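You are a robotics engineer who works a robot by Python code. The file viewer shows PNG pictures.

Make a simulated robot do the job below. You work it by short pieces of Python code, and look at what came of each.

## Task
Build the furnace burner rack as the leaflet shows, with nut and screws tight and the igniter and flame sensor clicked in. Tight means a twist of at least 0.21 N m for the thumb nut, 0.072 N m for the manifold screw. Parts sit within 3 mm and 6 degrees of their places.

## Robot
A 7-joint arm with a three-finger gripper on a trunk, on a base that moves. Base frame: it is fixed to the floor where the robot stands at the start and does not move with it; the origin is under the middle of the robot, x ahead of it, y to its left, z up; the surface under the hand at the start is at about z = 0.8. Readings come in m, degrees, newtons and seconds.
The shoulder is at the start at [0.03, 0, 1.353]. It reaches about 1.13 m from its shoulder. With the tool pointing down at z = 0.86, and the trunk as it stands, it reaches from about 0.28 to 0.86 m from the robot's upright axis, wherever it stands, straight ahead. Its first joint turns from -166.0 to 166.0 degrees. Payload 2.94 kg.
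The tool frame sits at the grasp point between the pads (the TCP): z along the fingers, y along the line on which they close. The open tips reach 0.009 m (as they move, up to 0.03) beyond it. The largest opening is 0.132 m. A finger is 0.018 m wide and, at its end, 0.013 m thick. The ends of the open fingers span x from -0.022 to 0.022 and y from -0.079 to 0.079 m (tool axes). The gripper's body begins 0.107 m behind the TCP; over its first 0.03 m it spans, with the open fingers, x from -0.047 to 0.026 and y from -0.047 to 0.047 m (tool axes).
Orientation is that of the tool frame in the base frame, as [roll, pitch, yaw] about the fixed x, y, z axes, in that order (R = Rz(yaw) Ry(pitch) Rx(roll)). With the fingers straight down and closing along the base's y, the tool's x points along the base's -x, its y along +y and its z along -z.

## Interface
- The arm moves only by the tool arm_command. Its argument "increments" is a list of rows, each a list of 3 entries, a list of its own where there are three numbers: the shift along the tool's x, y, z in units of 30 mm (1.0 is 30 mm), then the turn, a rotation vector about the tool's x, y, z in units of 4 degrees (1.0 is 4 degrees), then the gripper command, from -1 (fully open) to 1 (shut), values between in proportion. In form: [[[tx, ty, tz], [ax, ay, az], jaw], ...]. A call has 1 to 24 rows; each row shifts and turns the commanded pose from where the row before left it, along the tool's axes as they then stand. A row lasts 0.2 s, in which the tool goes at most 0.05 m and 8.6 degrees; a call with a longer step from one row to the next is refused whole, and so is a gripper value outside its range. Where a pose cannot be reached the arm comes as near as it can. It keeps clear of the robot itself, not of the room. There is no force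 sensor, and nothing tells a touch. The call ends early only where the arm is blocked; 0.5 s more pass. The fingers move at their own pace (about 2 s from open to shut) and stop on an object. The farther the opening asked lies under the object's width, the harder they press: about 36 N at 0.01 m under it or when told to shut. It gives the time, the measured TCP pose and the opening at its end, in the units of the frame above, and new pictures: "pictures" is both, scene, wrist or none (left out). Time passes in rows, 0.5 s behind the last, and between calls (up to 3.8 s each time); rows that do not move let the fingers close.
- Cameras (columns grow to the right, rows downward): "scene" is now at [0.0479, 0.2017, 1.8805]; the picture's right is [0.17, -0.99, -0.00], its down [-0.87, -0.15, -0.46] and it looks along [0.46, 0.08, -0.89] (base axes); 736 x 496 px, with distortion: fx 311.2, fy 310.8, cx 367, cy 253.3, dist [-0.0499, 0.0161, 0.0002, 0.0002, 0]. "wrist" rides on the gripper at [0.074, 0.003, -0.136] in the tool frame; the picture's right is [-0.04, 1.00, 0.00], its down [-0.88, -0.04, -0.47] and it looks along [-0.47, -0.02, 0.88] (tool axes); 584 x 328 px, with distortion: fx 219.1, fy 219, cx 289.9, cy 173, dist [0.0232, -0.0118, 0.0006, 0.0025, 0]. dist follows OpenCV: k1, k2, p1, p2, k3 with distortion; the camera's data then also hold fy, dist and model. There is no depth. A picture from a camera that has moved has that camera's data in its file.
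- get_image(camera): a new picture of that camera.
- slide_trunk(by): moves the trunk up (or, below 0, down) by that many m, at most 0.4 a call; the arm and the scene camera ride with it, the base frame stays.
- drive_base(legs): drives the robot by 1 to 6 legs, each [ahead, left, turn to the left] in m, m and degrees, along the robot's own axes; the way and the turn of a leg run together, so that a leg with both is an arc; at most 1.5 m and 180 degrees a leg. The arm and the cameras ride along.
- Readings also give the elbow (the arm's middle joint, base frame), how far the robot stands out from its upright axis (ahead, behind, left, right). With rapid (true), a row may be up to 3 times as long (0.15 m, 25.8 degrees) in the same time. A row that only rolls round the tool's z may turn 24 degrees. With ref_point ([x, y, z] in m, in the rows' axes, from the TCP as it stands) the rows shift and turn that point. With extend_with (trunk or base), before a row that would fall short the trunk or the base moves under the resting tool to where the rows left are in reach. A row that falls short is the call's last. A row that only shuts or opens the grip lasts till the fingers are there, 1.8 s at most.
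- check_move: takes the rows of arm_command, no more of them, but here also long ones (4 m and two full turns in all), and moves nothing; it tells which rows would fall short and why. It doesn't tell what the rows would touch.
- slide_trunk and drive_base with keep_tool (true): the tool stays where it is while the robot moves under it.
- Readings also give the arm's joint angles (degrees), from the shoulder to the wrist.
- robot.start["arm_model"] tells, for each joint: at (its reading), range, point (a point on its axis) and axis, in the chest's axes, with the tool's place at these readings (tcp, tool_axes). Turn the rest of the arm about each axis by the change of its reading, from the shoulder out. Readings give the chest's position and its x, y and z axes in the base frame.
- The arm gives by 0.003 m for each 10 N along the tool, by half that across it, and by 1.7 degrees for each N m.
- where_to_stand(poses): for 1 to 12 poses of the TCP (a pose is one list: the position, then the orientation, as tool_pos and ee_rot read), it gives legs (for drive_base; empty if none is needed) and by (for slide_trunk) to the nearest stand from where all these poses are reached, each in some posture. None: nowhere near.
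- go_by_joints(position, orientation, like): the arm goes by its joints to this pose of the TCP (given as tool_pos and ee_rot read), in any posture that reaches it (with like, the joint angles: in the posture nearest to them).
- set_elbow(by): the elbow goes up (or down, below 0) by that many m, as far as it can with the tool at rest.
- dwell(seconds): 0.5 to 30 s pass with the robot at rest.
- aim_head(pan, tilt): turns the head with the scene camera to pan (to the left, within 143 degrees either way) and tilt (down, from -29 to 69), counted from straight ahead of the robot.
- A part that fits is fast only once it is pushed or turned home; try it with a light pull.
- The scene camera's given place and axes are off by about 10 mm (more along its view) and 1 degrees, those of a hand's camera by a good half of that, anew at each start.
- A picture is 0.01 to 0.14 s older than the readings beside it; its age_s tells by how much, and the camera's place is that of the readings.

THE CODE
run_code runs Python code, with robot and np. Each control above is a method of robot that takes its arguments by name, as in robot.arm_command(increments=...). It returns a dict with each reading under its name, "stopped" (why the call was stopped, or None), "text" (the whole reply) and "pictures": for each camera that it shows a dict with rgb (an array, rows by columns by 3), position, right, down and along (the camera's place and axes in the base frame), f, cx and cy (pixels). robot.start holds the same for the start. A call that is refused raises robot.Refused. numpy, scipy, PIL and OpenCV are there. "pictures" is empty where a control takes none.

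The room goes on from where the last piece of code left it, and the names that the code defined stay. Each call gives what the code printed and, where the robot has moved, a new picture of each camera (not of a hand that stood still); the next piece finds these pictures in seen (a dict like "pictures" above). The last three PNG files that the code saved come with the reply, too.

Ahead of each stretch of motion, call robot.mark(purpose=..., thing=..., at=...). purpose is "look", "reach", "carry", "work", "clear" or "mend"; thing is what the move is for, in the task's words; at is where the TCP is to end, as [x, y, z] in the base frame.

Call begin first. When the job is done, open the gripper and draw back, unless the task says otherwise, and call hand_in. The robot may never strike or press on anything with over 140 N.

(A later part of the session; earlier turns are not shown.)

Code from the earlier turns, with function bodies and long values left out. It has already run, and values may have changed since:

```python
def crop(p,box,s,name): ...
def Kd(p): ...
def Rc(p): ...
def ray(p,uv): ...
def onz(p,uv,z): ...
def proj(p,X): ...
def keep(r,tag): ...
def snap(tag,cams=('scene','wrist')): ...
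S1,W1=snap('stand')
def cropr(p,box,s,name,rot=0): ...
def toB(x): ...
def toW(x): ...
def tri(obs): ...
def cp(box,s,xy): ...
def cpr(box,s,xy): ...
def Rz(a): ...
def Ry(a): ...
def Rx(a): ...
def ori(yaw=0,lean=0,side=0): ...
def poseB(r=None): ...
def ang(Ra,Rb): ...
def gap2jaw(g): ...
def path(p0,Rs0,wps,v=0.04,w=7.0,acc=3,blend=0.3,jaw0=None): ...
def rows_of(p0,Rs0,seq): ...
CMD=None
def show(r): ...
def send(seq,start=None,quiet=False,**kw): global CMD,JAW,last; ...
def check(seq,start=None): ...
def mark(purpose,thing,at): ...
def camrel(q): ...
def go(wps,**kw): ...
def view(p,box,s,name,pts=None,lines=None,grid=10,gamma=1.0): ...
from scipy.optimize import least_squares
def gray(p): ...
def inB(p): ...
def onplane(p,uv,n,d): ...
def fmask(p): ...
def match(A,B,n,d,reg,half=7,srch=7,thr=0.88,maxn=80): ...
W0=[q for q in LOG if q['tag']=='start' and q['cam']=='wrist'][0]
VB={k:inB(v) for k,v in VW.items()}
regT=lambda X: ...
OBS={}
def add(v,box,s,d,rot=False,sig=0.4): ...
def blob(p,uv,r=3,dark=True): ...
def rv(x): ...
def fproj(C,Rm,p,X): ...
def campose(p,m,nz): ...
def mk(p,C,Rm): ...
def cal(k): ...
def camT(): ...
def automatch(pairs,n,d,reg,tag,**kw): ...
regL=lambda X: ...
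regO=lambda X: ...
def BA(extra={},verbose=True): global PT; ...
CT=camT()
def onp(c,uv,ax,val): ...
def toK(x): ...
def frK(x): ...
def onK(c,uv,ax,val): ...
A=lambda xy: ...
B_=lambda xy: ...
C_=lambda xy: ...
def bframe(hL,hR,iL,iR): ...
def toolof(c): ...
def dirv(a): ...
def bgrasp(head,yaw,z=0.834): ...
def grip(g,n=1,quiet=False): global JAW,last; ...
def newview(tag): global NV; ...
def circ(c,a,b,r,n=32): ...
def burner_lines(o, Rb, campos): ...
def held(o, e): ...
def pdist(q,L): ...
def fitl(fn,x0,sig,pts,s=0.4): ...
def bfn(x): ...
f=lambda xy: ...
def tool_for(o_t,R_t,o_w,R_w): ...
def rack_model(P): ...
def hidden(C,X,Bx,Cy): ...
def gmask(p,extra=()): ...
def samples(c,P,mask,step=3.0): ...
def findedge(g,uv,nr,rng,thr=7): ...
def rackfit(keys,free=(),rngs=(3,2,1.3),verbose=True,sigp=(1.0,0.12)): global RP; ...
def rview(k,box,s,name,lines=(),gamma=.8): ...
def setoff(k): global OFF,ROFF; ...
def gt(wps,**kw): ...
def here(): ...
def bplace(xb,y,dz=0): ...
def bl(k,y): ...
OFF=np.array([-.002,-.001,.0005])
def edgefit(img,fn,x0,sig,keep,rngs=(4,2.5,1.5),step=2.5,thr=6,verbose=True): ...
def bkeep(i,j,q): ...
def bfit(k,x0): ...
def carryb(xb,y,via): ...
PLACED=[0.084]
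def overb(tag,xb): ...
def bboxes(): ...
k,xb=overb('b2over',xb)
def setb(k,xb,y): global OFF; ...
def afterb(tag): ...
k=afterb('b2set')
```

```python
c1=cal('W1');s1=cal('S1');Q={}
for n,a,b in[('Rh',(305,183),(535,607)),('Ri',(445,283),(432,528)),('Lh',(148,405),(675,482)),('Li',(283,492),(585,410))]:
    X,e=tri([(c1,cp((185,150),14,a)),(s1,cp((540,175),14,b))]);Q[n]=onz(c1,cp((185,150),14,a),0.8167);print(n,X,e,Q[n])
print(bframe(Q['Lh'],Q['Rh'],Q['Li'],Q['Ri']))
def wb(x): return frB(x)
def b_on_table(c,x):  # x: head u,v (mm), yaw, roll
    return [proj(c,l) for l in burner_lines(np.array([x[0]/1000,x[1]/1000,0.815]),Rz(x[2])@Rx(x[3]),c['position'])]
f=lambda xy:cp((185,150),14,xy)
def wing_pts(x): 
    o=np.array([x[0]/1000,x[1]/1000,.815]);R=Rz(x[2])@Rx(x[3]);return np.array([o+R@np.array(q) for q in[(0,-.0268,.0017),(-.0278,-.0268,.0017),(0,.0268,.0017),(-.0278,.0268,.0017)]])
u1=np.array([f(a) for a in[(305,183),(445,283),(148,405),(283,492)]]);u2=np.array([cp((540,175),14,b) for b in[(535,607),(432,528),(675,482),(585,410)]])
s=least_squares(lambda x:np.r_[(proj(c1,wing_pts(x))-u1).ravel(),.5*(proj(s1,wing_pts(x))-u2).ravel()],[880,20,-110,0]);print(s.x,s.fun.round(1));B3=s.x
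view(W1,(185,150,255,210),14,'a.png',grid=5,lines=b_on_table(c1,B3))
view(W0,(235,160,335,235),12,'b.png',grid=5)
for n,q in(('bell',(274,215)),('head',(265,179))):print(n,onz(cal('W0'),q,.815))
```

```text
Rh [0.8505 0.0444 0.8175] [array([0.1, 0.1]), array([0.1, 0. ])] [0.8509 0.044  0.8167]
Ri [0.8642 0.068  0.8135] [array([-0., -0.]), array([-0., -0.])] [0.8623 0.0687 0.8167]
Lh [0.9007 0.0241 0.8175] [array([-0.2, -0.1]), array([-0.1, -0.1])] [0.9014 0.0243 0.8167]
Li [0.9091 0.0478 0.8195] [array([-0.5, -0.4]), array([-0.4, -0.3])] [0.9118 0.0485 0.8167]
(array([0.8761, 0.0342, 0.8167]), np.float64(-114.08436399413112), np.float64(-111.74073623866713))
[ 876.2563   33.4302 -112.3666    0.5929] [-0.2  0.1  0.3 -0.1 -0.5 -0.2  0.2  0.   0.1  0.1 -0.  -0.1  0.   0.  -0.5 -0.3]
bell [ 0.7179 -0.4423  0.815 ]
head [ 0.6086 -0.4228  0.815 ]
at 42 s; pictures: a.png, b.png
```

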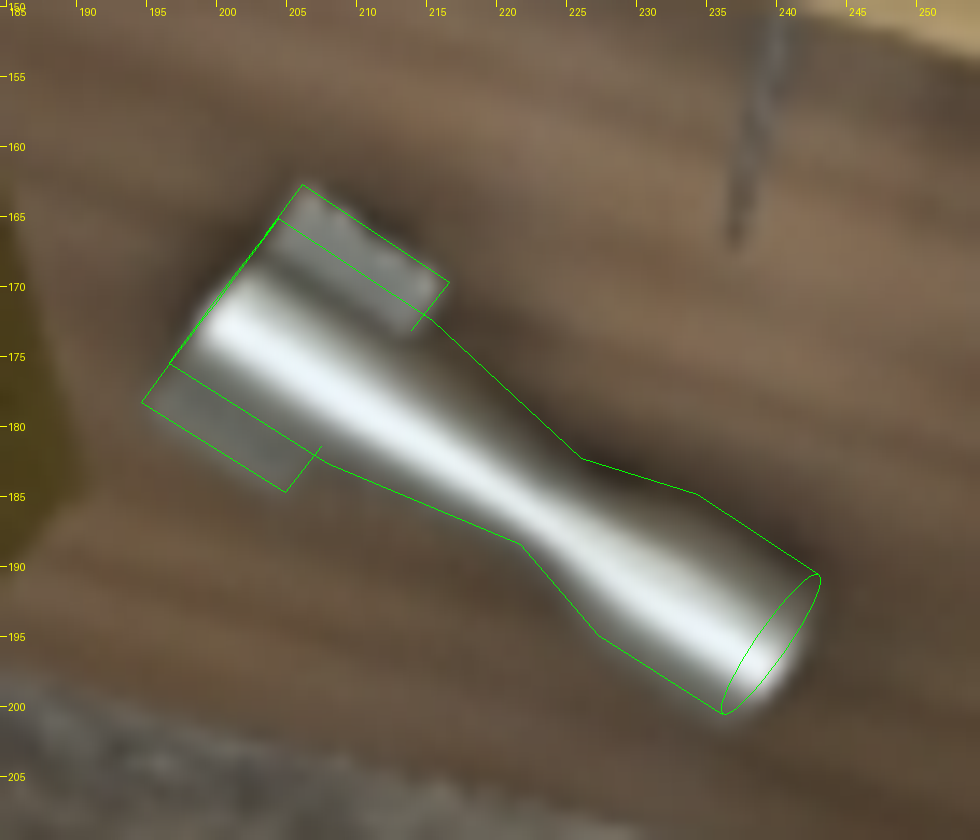

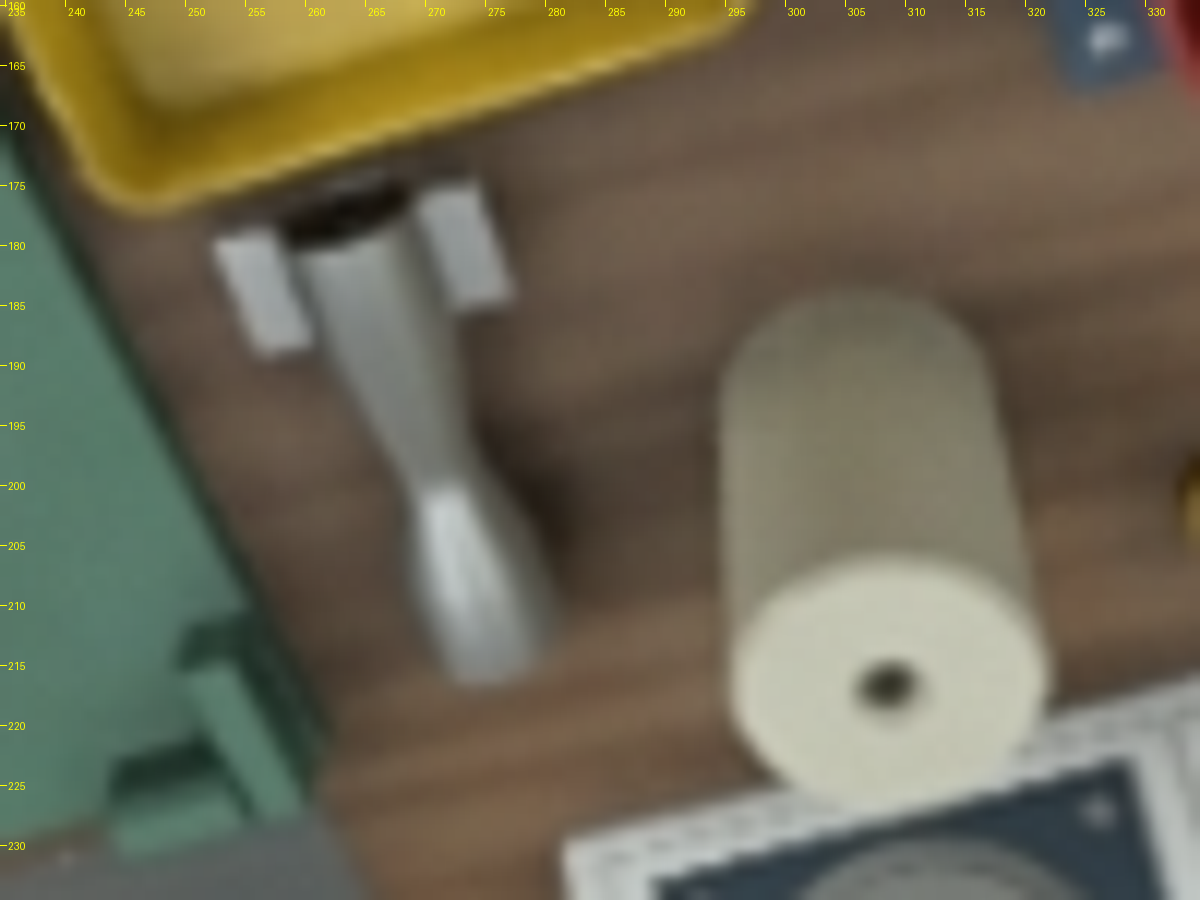

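```python
c0=cal('W0');u1=np.array([cp((235,160),12,a) for a in[(478,184),(514,298),(214,242),(258,358)]])
s=least_squares(lambda x:(proj(c0,wing_pts(x))-u1).ravel(),[610,-420,170,0]);print(s.x,s.fun.round(1));B4=s.x
s=least_squares(lambda x:np.r_[(proj(c0,wing_pts(x))-u1).ravel(),proj(c0,np.array([x[0]/1000,x[1]/1000,.8298])-.11*dirv(x[2]))-cp((235,160),12,(490,686))],B4);print(s.x,s.fun.round(1));B4=s.x
print('oil leaf BL',onz(c1,cp((140,0),6,(243,752)),0.808),'oil leaf BR',onz(c0,cp((235,160),12,(563,843)),0.808))
X,e=tri([(c0,cp((235,160),12,(886,685))),(cal('S0'),cp((400,190),7,(575,188)))]);print('white cartridge top',X,e)
X,e=tri([(c0,cp((300,0),5,(315,862))),(cal('S0'),cp((400,190),7,(447,335)))]);print('filter stud top',X,e)
print('black cart top',onz(cal('S0'),cp((400,190),7,(218,182)),0.885))
def boxl(lo,hi):
    c=np.array([[x,y,z] for x in(lo[0],hi[0]) for y in(lo[1],hi[1]) for z in(lo[2],hi[2])]);return [c[[i,j]] for i in range(8) for j in range(i) if bin(i^j).count('1')==1]
def handl(sk,wk):
    p,R=toolof(cal(wk));c=cal(sk);L=boxl((-.047,-.047,-.17),(.026,.047,-.107))+[l@Rc(CT).T+CT['position'] for l in boxl((-.021,-.021,-.023),(.021,.021,0))]
    return [proj(c,l@R.T+p) for l in L]
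view(VB['S1'],(590,40,720,190),7,'a.png',lines=handl('S1','W1'),gamma=.7);view(VB['S0'],(510,160,610,260),10,'b.png',lines=handl('S0','W0'),gamma=.7);view(VB['S4'],(540,180,650,280),10,'c.png',lines=handl('S4','W4'),gamma=.7)
```

```text
[ 602.0582 -424.1314  173.6803    3.2484] [-0.1 -0.1 -0.1  0.1  0.2  0.1 -0.  -0. ]
[ 602.322  -424.2718  174.1509    2.5404] [-0.1 -0.  -0.1  0.2  0.2  0.2  0.1  0.  -0.1 -0.5]
oil leaf BL [ 0.7832 -0.0236  0.808 ] oil leaf BR [ 0.7787 -0.4442  0.808 ]
white cartridge top [ 0.6894 -0.345   0.8932] [array([-0. ,  0.2]), array([-0. ,  0.1])]
filter stud top [ 0.5792 -0.2236  0.9539] [array([0., 0.]), array([-0.,  0.])]
black cart top [ 0.7253 -0.1563  0.885 ]
at 42 s; pictures: a.png, b.png, c.png
```

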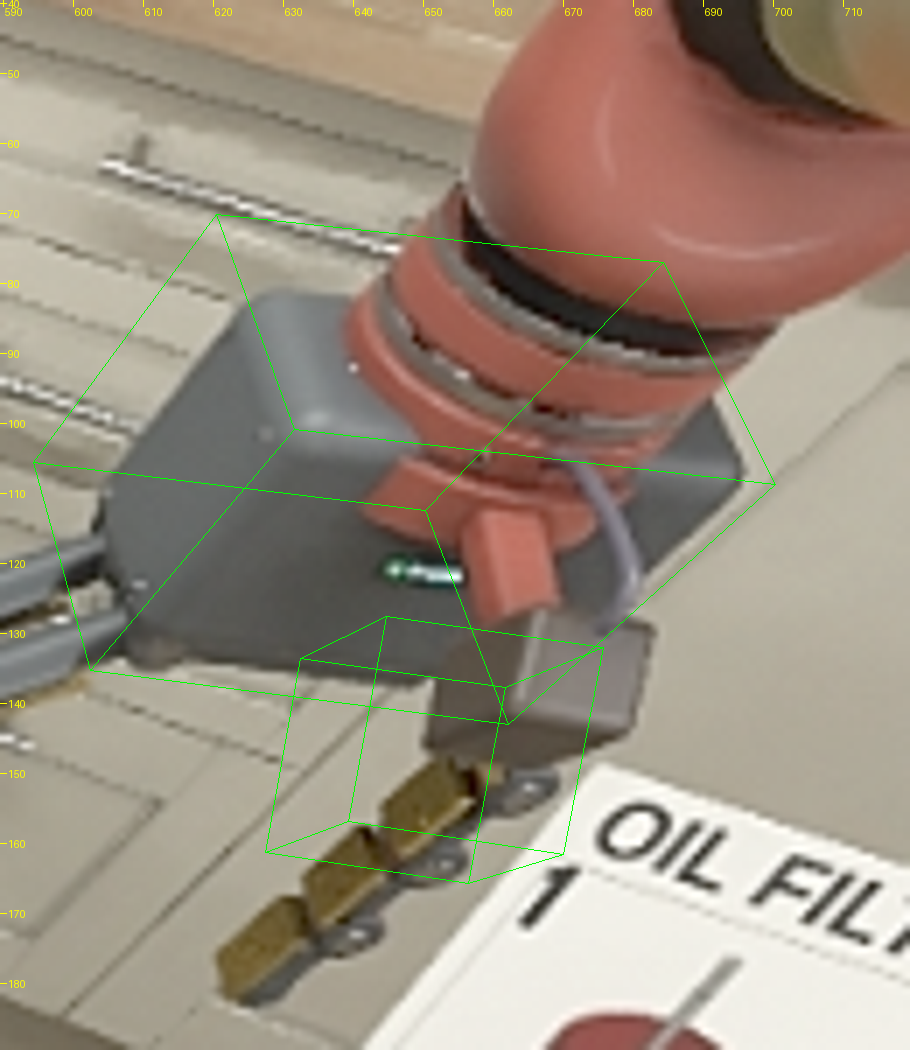

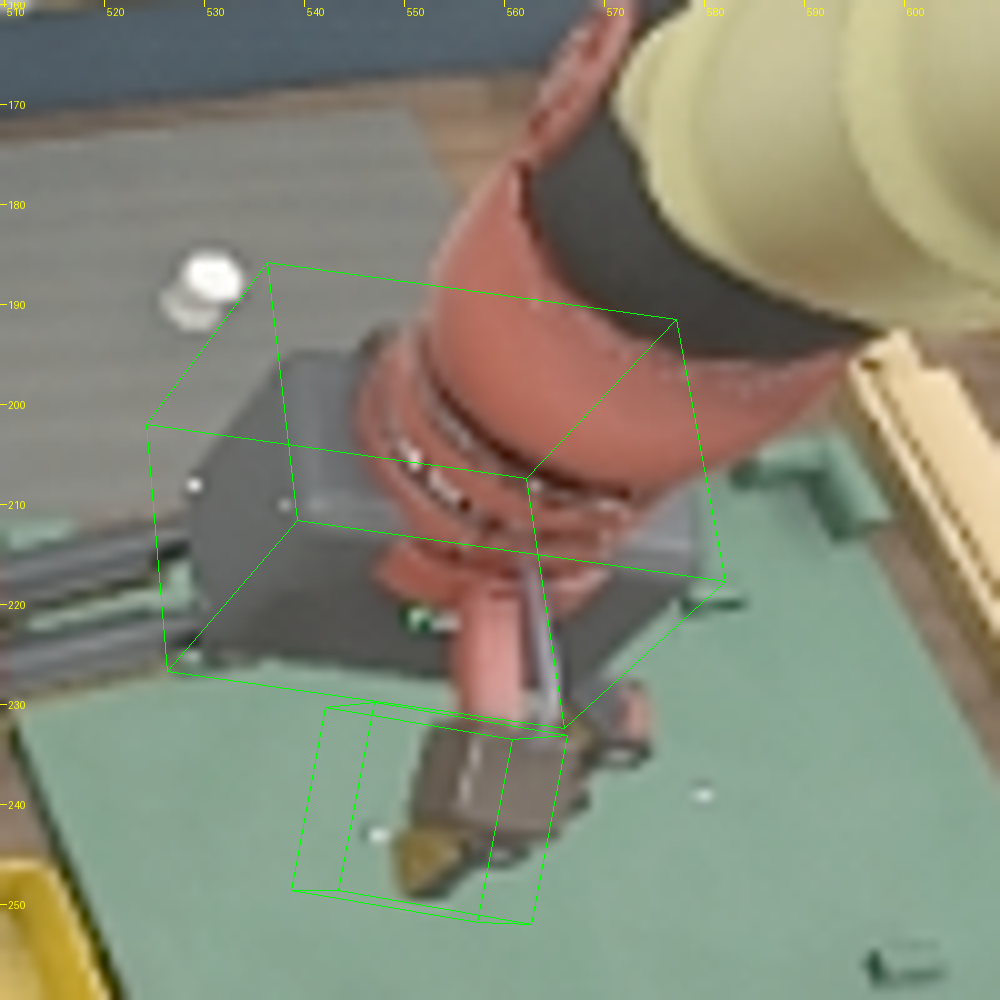

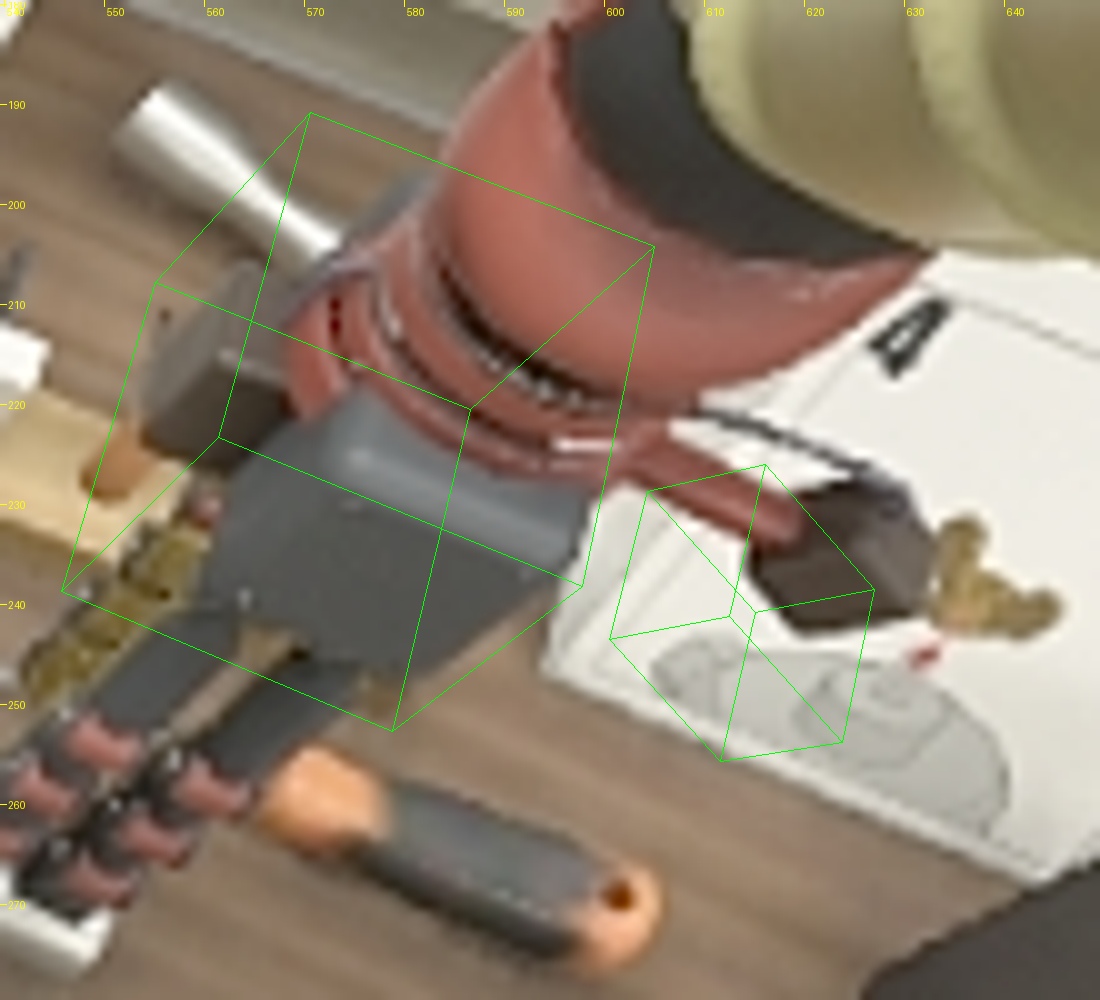

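```python
OFF=np.array([-.0015,-.0005,.0005]);ROFF=np.eye(3)
p0,_=here();yaw=B3[2];R=ori(yaw,-5);ctr=np.array([B3[0]/1000,B3[1]/1000,.815])-0.059*dirv(yaw)+0.001*dirv(yaw+90);p=ctr-R[:,2]*0.0195;print(p)
wps=[dict(p=p0+[0,0,0.045],v=0.02),dict(p=p0+[0.01,-0.06,0.072],R=ori(-12),jaw=gap2jaw(0.046)),dict(p=[0.76,0.10,0.925],R=R),dict(p=p+[-0.015,0,0.075]),dict(p=p+[0,0,0.035],v=0.025),dict(p=p,v=0.014)]
def chk(wps,**kw):
    st=(CMD[0],CMD[1]);return check(path(*st,[{**w,'p':np.array(w['p'])-OFF} if 'p' in w else w for w in wps],**kw),st)
r=chk(wps)
if 'every row' in r['text']:
    mark('reach','burner',p);r=gt(wps)
```

```text
[0.899  0.086  0.8344]
every row is in reach
t=49.2 p=[0.8991 0.0863 0.8368] yaw=-112.5 lean=-5.1 side=0.1 gap=0.0455 J=[27.3, 44.5, 20.8, 56.8, 5.9, 56.4, 101.9] stop=None err_mm=[-1.4 -0.2  2.9] err_deg=[ 0.05 -0.13 -0.14]
at 49 s; pictures: scene, wrist
```

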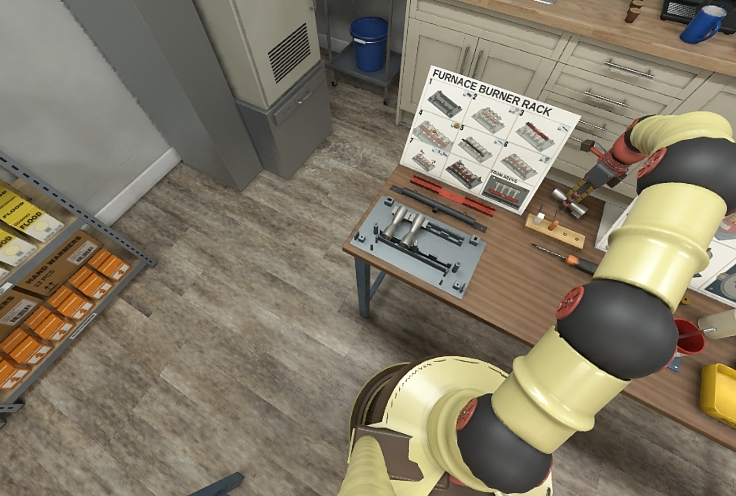

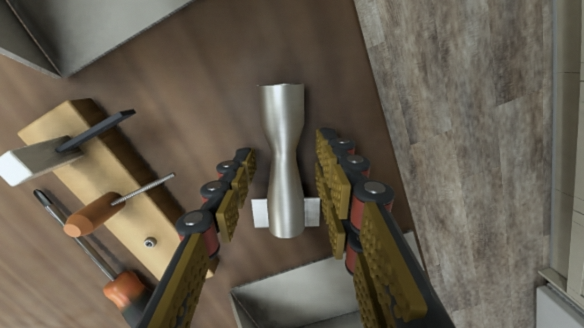

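```python
k=newview('b3pre');KB3=k
def bkeep2(i,j,q):
    if i==0:return q[1]>229
    if i==1:return True
    if i in(2,4):return q[1]<195
    return True
xb=edgefit(VB[k],bfn,np.array([-59,-1,25,0,5,0.]),[3,3,2,2,1,2],bkeep2,rngs=(5,3,2,1.5))
view(VB[k],(230,70,350,255),5,'a.png',lines=bfn(xb),gamma=0.8)
print(held(xb[:3]/1000,xb[3:]))
```

```text
W12 cam-derived tool - cmd [-1.  -0.3  1.6] [ 0.19  0.07 -0.15]
edgefit [-58.33  -1.95  21.18   0.22   5.16   0.04] sd [0.2  0.18 0.45 0.49 0.83 0.14] n 97 med 0.28
(array([-0.0583, -0.0019,  0.0212]), array([[-0.9959,  0.0004, -0.09  ],
       [ 0.0007,  1.    , -0.0038],
       [ 0.09  , -0.0039, -0.9959]]))
at 49 s; pictures: a.png
```

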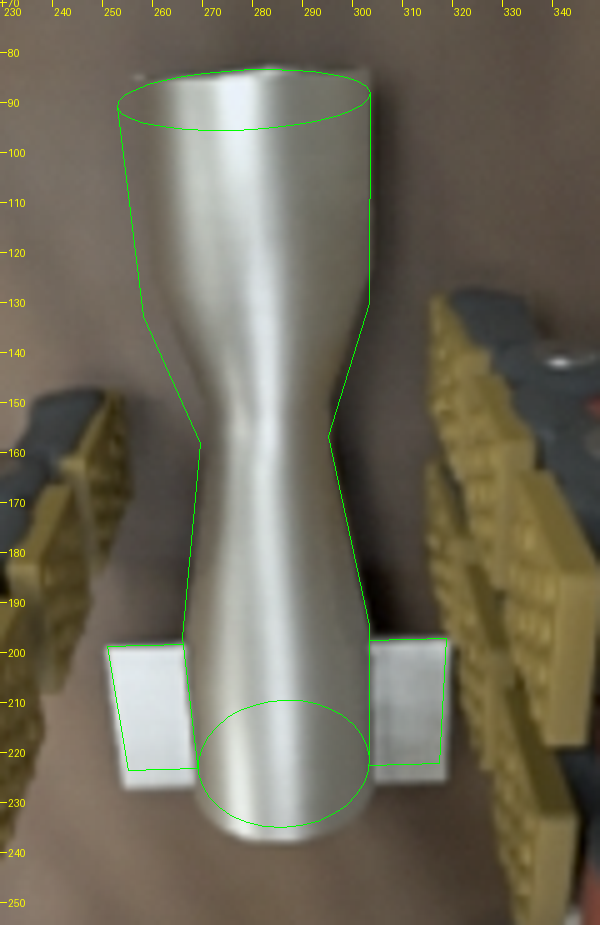

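```python
xb=edgefit(VB[k],bfn,np.array([-59,-1,15.5,0,-5,0.]),[3,3,2,2,1,2],bkeep2,rngs=(5,3,2,1.5))
view(VB[k],(230,70,350,255),5,'a.png',lines=bfn(xb),gamma=0.8)
o,Rb=held(xb[:3]/1000,xb[3:]);print(o-0.059*Rb[:,0])
```

```text
edgefit [-57.51  -1.78  14.43   0.02  -5.78  -0.21] sd [0.1  0.1  0.23 0.58 0.39 0.08] n 151 med 0.28
[ 0.0012 -0.0016  0.0204]
at 49 s; pictures: a.png
```

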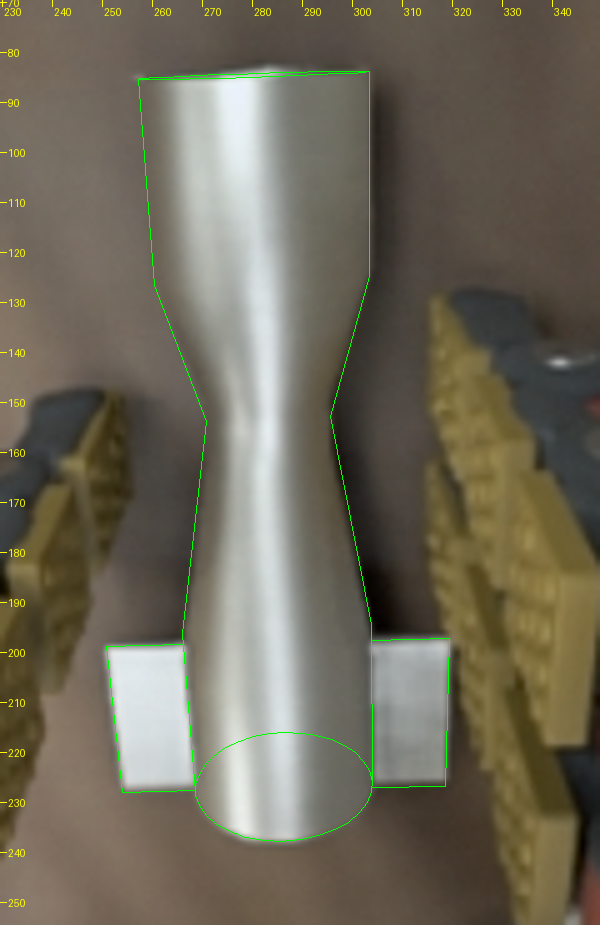

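```python
p0,R=here()
r=gt([dict(p=p0+R@np.array([0.001,-0.0005,0.001]),jaw=gap2jaw(0.036))],acc=1,quiet=True);r=grip(0.018)
xb=np.array([-58.6,-1,13.2,0,-5.5,1.2])
if 0.02<r['finger_gap']<0.027:
    p0,_=here()
    r=carryb(xb,-0.028,[dict(p=p0+[0,0,0.04],v=0.022),dict(p=p0+[-0.02,0.0,0.085]),dict(p=[0.76,0.11,0.925]),dict(p=[0.58,0.32,0.92],R=ori(-15,-5))])
```

```text
t=51.0 p=[0.8992 0.0861 0.8359] yaw=-112.5 lean=-5.0 side=-0.2 gap=0.0238 J=[27.2, 44.7, 20.8, 56.6, 5.9, 56.6, 101.9] stop=None err_mm=[-1.2 -1.6  2.9] err_deg=[ 0.08  0.18 -0.12]
t=57.9 p=[0.549  0.4126 0.8782] yaw=-1.5 lean=-5.8 side=-0.4 gap=0.0238 J=[-10.2, 5.8, 36.0, 98.5, 4.0, 44.6, 28.7] stop=None err_mm=[-2.2  0.9  1.5] err_deg=[-0.28  0.31  0.01]
at 58 s; pictures: scene, wrist
```

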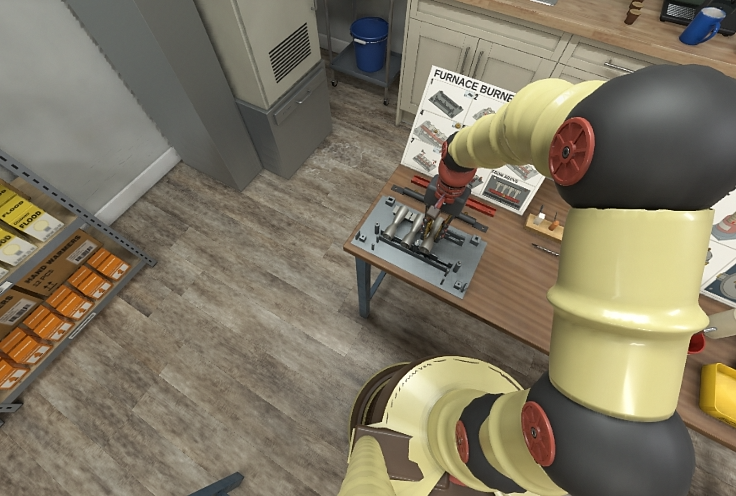

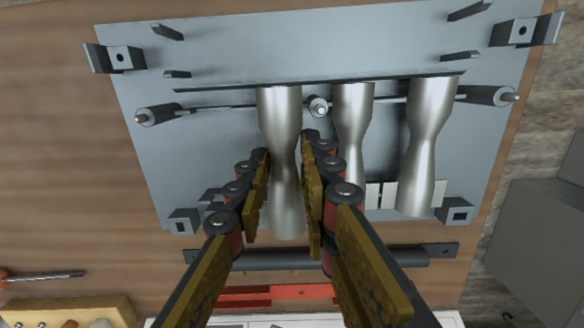

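```python
k,xb=overb('b3over',xb)
```

```text
W13 cam-derived tool - cmd [-3.5 -0.4  1. ] [-0.21  0.34 -0.13]
W13 590 med 0.17 nz [ 1.16  0.49 -0.13  0.1   0.02  0.02] ('tool-cmd', array([-2.4,  0.4,  0.8]), array([-0.11,  0.36, -0.12]))
edgefit [-58.06  -1.2   12.99   0.18  -5.39   0.86] sd [0.09 0.46 0.35 0.96 0.33 0.27] n 77 med 0.23
at 58 s; pictures: a.png
```

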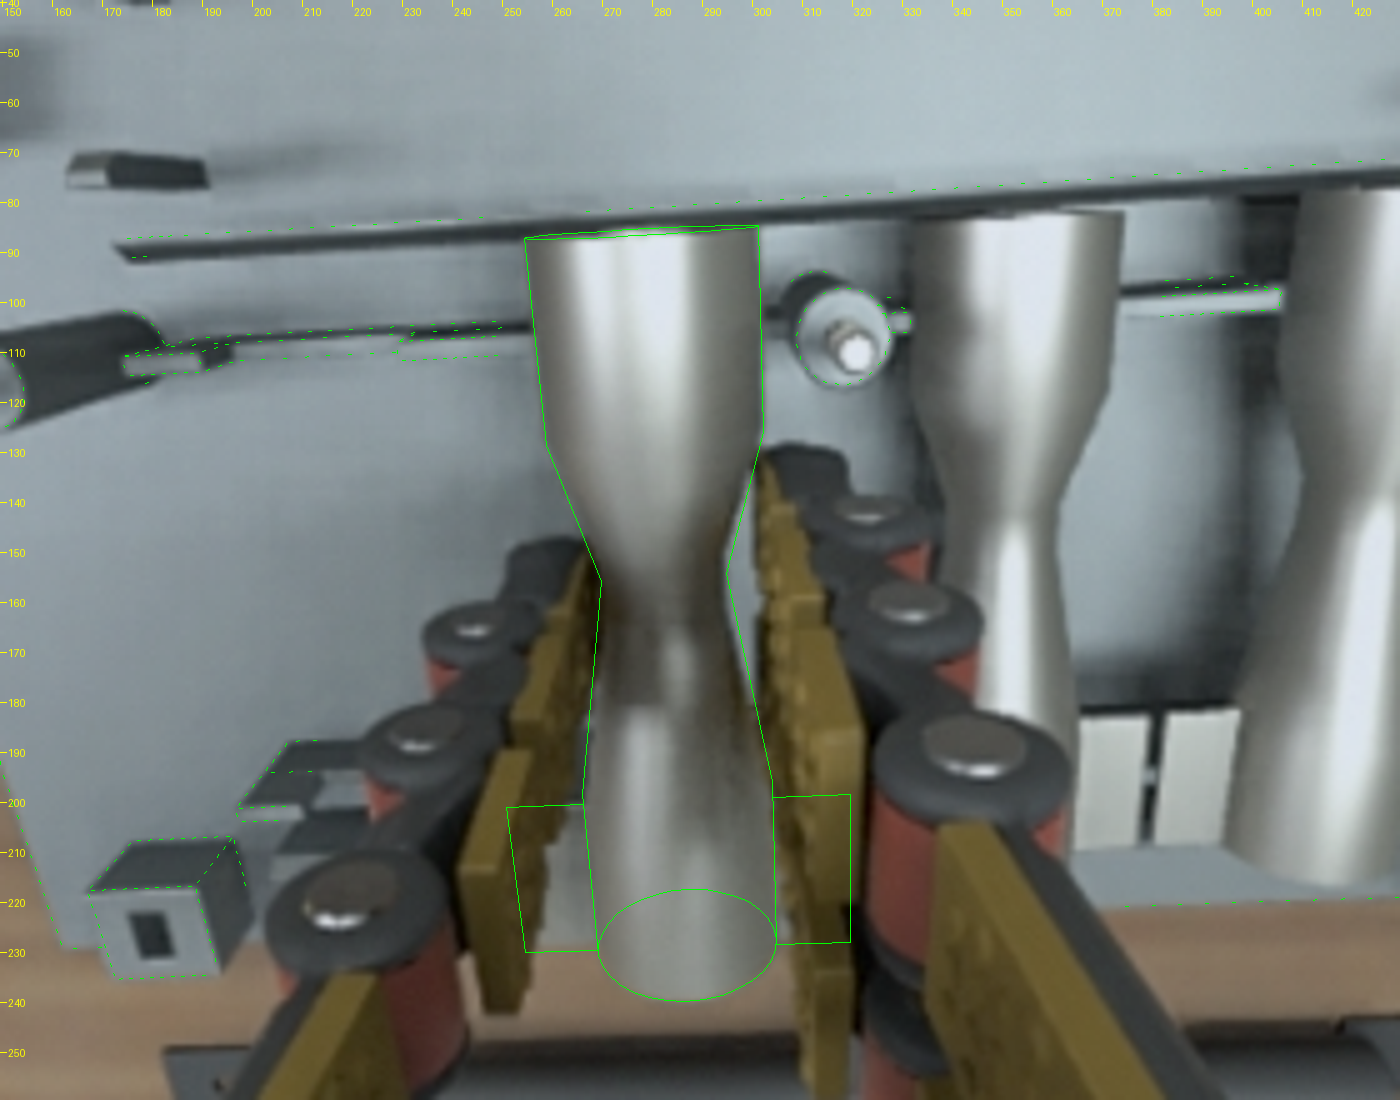

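```python
setb(k,xb,-0.028)
```

```text
t=59.6 p=[0.5497 0.4106 0.852 ] yaw=-1.3 lean=-5.1 side=0.0 gap=0.0238 J=[-10.0, 7.3, 37.6, 98.4, 4.1, 40.8, 27.9] stop=None err_mm=[-2.6 -0.3  1.6] err_deg=[-0.04  0.07 -0.28]
t=60.3 p=[0.5499 0.4104 0.8525] yaw=-1.3 lean=-5.1 side=0.0 gap=0.035 J=[-10.0, 7.3, 37.5, 98.4, 4.0, 40.9, 28.0] stop=None err_mm=[-2.4 -0.4  2.1] err_deg=[-0.04  0.07 -0.28]
at 60 s; pictures: scene, wrist
```

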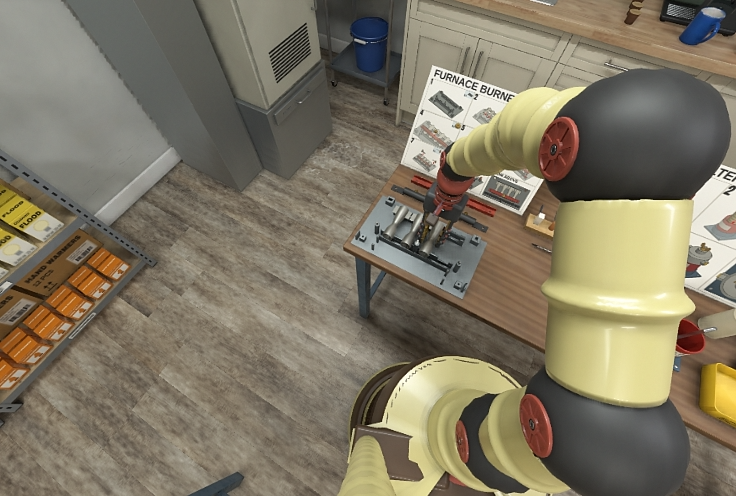

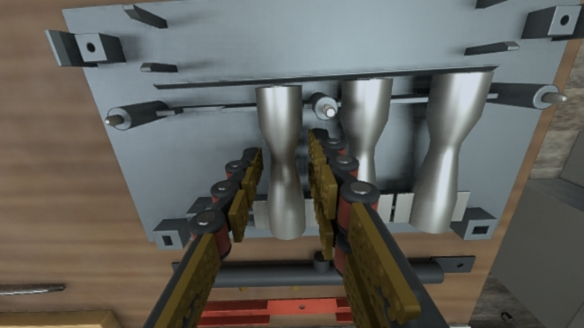

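```python
k=afterb('b3set')
OFF=np.array([-.0015,-.0005,.0012]);ROFF=np.eye(3)
p0,_=here();yaw=B4[2]-360;p,R=bgrasp(B4[:2]/1000,yaw,0.8335);print(p)
wps=[dict(p=p0+[0,0,0.045],v=0.02),dict(p=p0+[0.0,-0.06,0.08],R=ori(-12),jaw=gap2jaw(0.044)),dict(p=[0.58,-0.05,1.02],R=ori(-100),w=8),dict(p=[0.62,-0.36,1.02],R=R,w=8),dict(p=p+[0,0,0.13]),dict(p=p+[0,0,0.05],v=0.03)]
r=chk(wps+[dict(p=p)])
```

```text
W14 cam-derived tool - cmd [-2.8 -0.2  1.8] [-0.11  0.11 -0.23]
W14 518 med 0.15 nz [ 1.53 -0.2  -0.08  0.1  -0.    0.01] ('tool-cmd', array([-1.3, -0.2,  1.7]), array([-0.02,  0.11, -0.22]))
[ 0.6609 -0.4313  0.8335]
every row is in reach
at 60 s; pictures: scene, wrist, a.png
```

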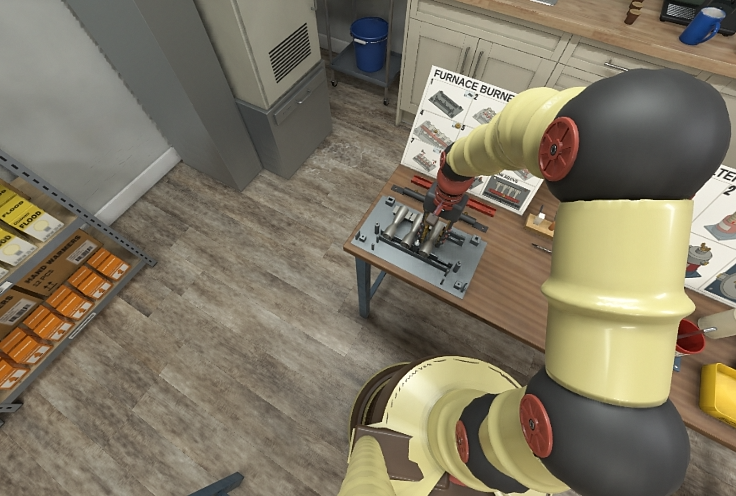

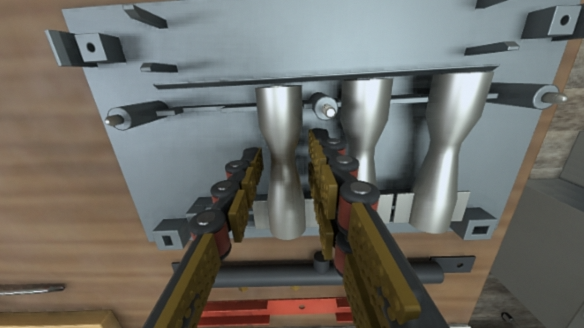

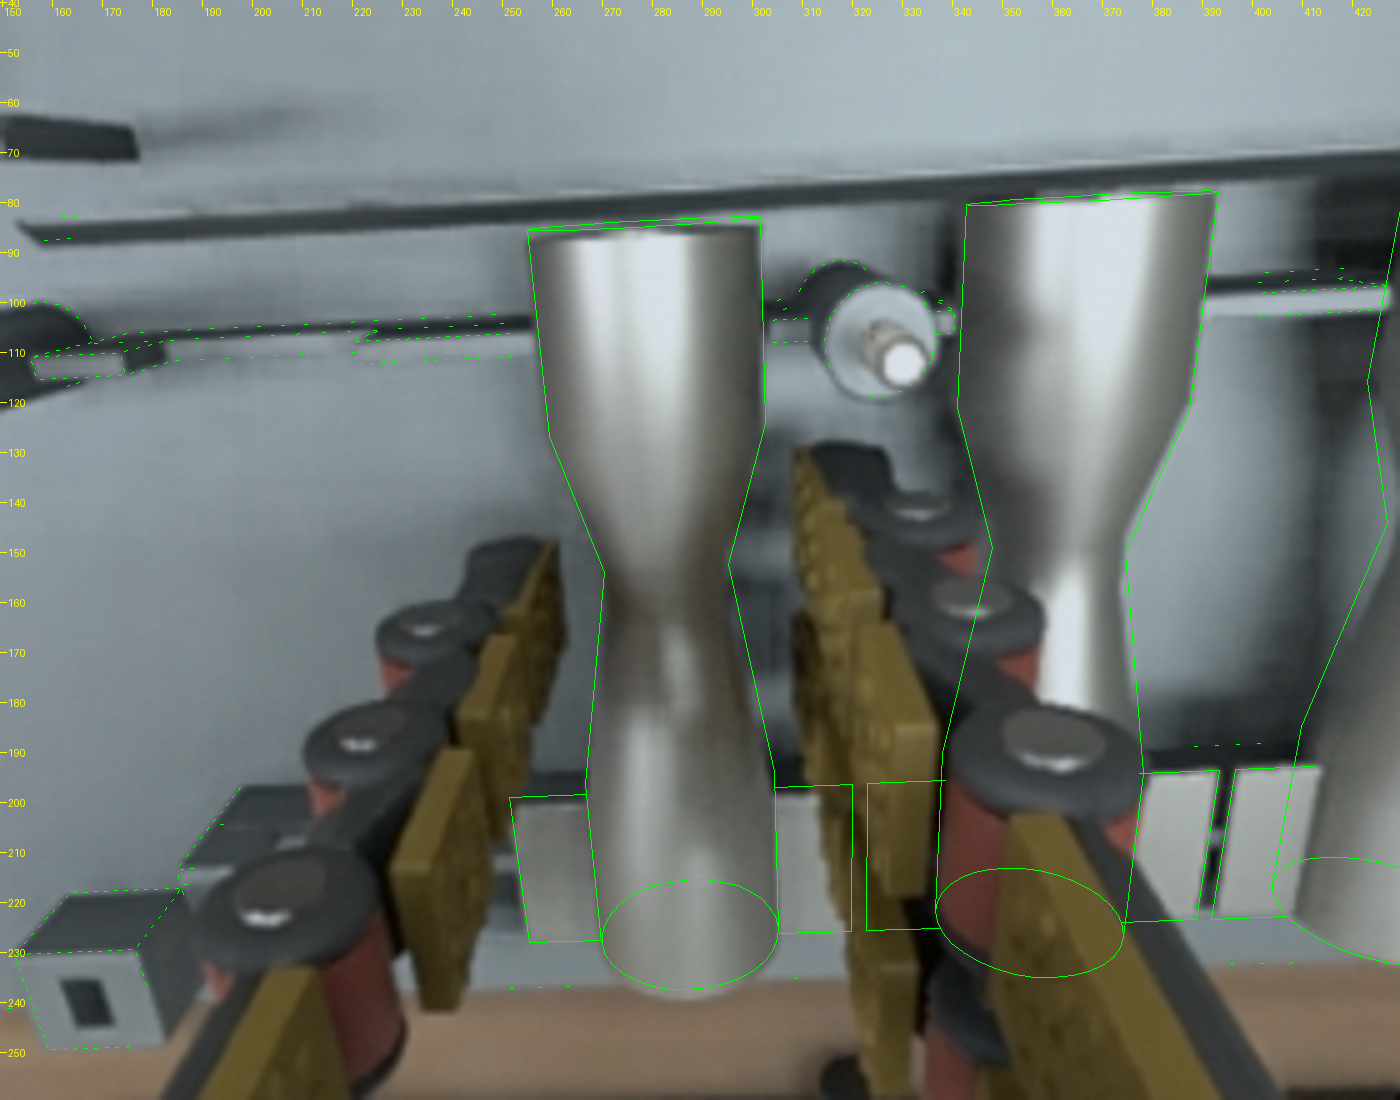

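```python
wps=[dict(p=p0+[0,0,0.045],v=0.02),dict(p=p0+[0.0,-0.06,0.08],R=ori(-15),jaw=gap2jaw(0.04)),dict(p=[0.60,-0.05,1.015],R=ori(-105),w=8,v=0.045),dict(p=[0.64,-0.36,1.015],R=ori(-175),w=8,v=0.045),dict(p=p+[0,0,0.15],R=R),dict(p=p+[0,0,0.085],v=0.03)]
mark('reach','burner',p);r=gt(wps);PG=(p,R)
```

```text
t=68.3 p=[ 0.6607 -0.4318  0.9187] yaw=174.1 lean=0.3 side=-0.1 gap=0.0396 J=[68.6, 47.2, 14.6, 48.9, -0.1, 69.2, 137.1] stop=None err_mm=[-1.7 -1.   1.4] err_deg=[ 0.13  0.29 -0.05]
at 68 s; pictures: scene, wrist
```

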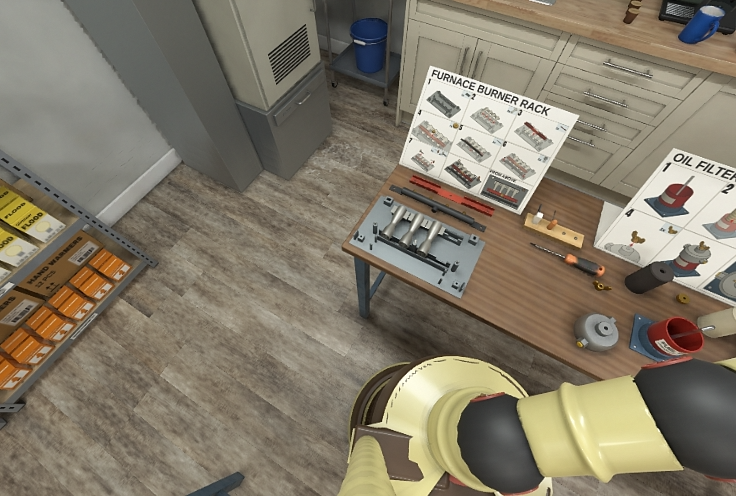

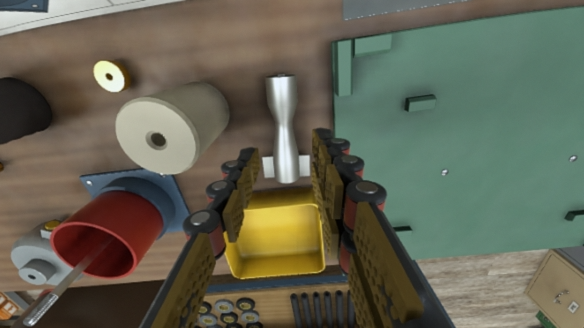

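```python
k=newview('b4hover');KB4=k;c=cal(k)
def bkeep3(i,j,q):
    if i==0:return q[1]>177
    if i in(2,4):return q[1]<153
    if i in(3,5):return q[0]<310
    return True
x=edgefit(VB[k],lambda x:b_on_table(c,x),B4,[3,3,2,3],bkeep3,rngs=(4,3,2,1.5));B4b=x
view(VB[k],(230,60,350,200),7,'a.png',lines=b_on_table(c,x),gamma=0.8)
view(VB[k],(80,45,240,190),8,'b.png',gamma=0.9)
print(tri([(c,blob(c,(157,139),6)),(c0,cp((235,160),12,(886,685)))]))
print(tri([(c,blob(c,(108.5,76),4)),(c0,OBS['nut']['W0'][0]),(c1,OBS['nut']['W1'][0])]))
```

```text
W15 cam-derived tool - cmd [-1.7 -2.   0.6] [0.12 0.21 0.11]
edgefit [ 602.08 -423.87  175.36    0.53] sd [0.1  0.17 0.17 1.05] n 128 med 0.27
(array([ 0.6878, -0.3444,  0.8946]), [array([0.2, 0.1]), array([0.1, 0. ])])
(array([ 0.7326, -0.2717,  0.8165]), [array([ 0.1, -0.1]), array([0.1, 0.1]), array([-0. , -0.1])])
at 68 s; pictures: a.png, b.png
```

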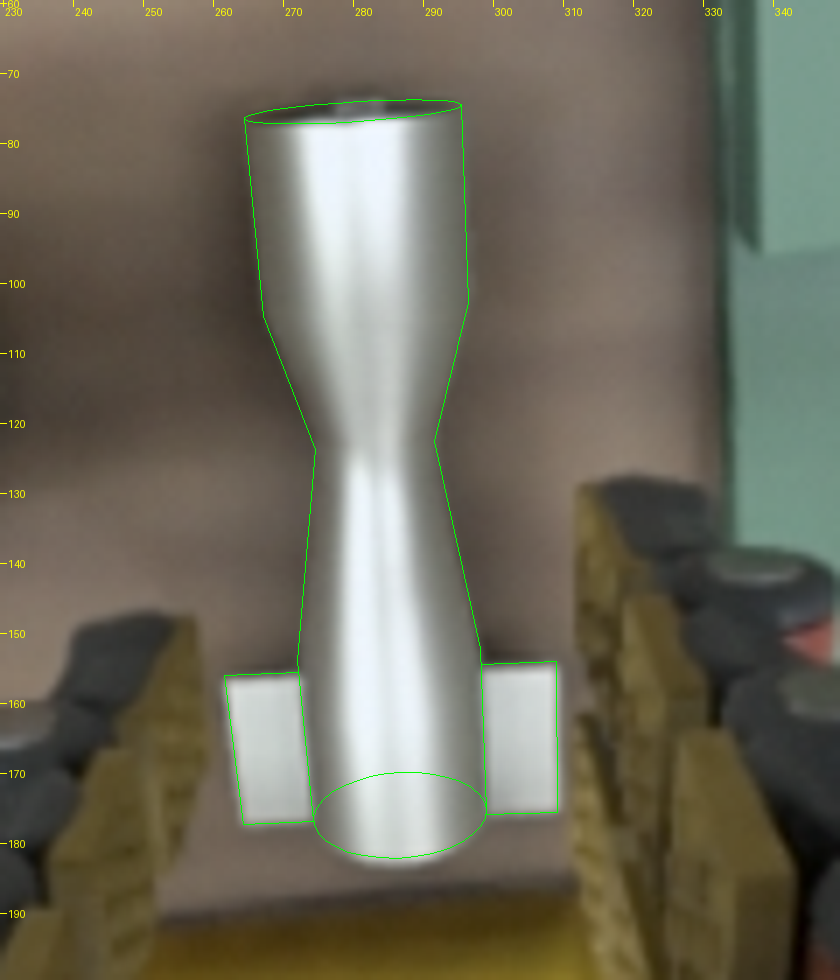

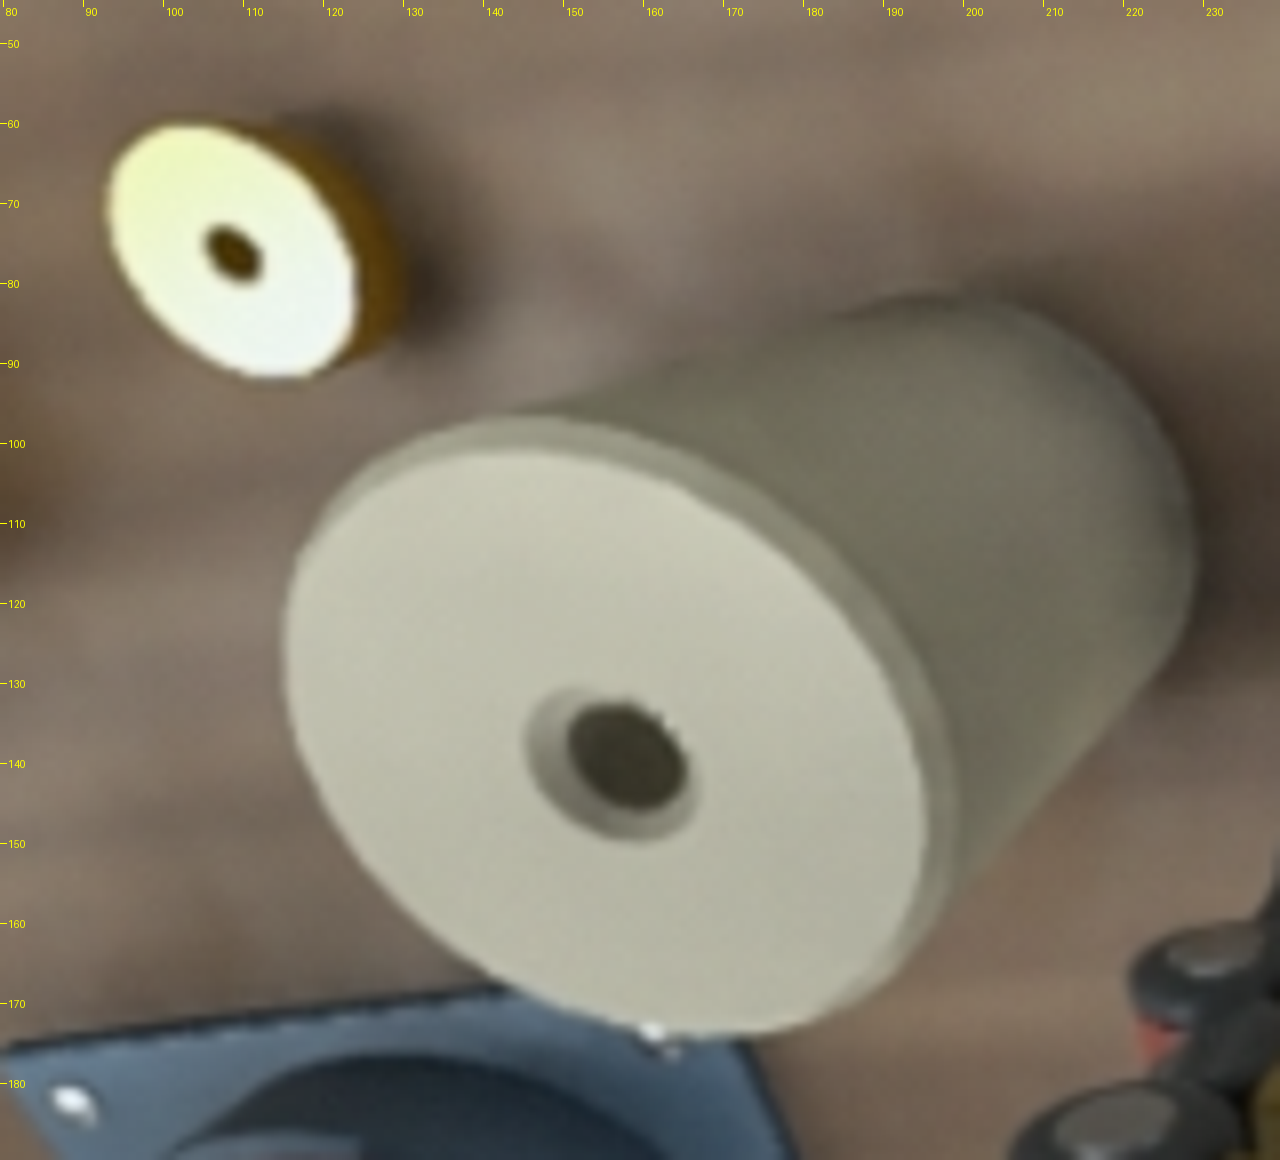

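```python
print('cart r',[np.linalg.norm(onz(c,cp((80,45),8,q),0.893)[:2]-[0.6878,-0.3444]).round(4) for q in[(958,800),(530,412),(700,1036)]])
print('nut r',[np.linalg.norm(onz(c,cp((80,45),8,q),0.8165)[:2]-[0.7326,-0.2717]).round(4) for q in[(107,200),(185,124),(357,290),(280,378)]], 'hole',[np.linalg.norm(onz(c,cp((80,45),8,q),0.8165)[:2]-[0.7326,-0.2717]).round(4) for q in[(205,245),(263,262)]])
setoff(k);OFF[2]=0.0015
p,R=bgrasp(B4b[:2]/1000,B4b[2],0.8335)
r=gt([dict(p=p+[0,0,0.04],R=R,v=0.022),dict(p=p,v=0.014)]);r=grip(0.018)
xb=np.array([-59.5,-.8,17.5,0,0,1.3])
if 0.02<r['finger_gap']<0.027:
    p0,_=here()
    r=carryb(xb,-0.084,[dict(p=p0+[0,0,0.09],v=0.025),dict(p=p0+[0,0.005,0.155]),dict(p=[0.64,-0.35,1.02],R=ori(-172),v=0.045),dict(p=[0.60,-0.05,1.015],R=ori(-100),w=8,v=0.045),dict(p=[0.555,0.27,0.925],R=ori(-12),w=8,v=0.045)])
```

```text
cart r [np.float64(0.0283), np.float64(0.0296), np.float64(0.0289)]
nut r [np.float64(0.014), np.float64(0.0136), np.float64(0.0137), np.float64(0.0141)] hole [np.float64(0.0033), np.float64(0.0032)]
t=70.5 p=[ 0.6608 -0.4286  0.8343] yaw=175.3 lean=-0.3 side=0.2 gap=0.0396 J=[68.5, 50.0, 18.1, 50.3, 0.1, 61.1, 136.1] stop=None err_mm=[-1.7 -1.   2.3] err_deg=[-0.1  -0.08  0.04]
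t=71.5 p=[ 0.662  -0.4274  0.8347] yaw=175.3 lean=-0.2 side=0.1 gap=0.0232 J=[68.4, 49.9, 18.0, 50.3, 0.1, 61.2, 136.2] stop=None err_mm=[-0.5  0.2  2.7] err_deg=[0.01 0.02 0.04]
t=79.7 p=[0.5467 0.3572 0.8746] yaw=-1.8 lean=0.3 side=-0.3 gap=0.0232 J=[-6.1, -0.8, 38.0, 105.7, -0.5, 36.7, 28.2] stop=None err_mm=[-1.9  0.   0.2] err_deg=[-0.18 -0.08 -0.12]
at 80 s; pictures: scene, wrist
```

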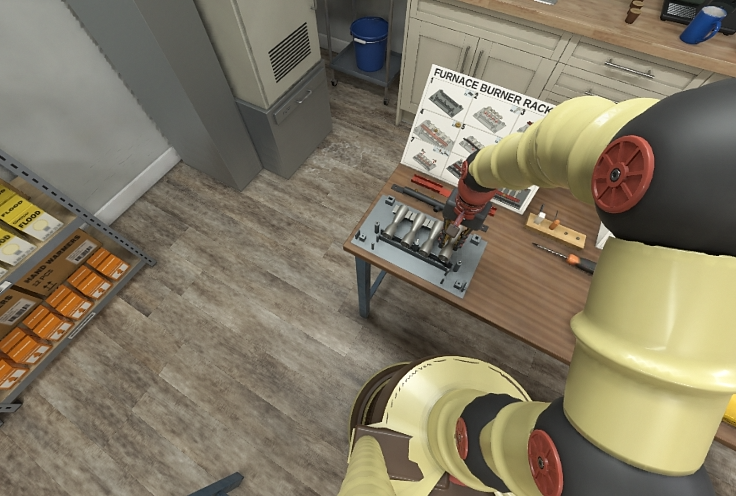

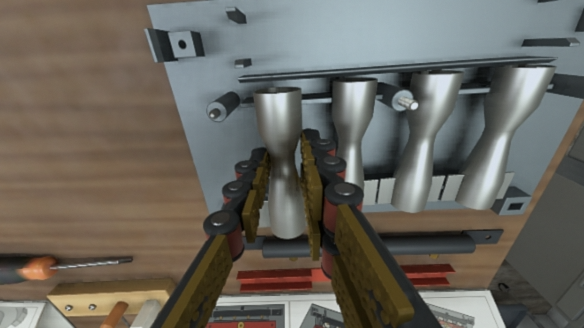

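```python
k,xb=overb('b4over',xb)
```

```text
W16 cam-derived tool - cmd [-1.8  0.5  0.7] [-0.16 -0.01 -0.17]
W16 336 med 0.13 nz [ 0.76 -0.42  0.14  0.1  -0.01  0.09] ('tool-cmd', array([-1. ,  0.4,  0.8]), array([-0.07, -0.02, -0.08]))
edgefit [-59.96  -0.74  17.59   0.28  -0.46   1.42] sd [0.11 0.29 0.23 0.99 0.25 0.18] n 74 med 0.15
at 80 s; pictures: a.png
```

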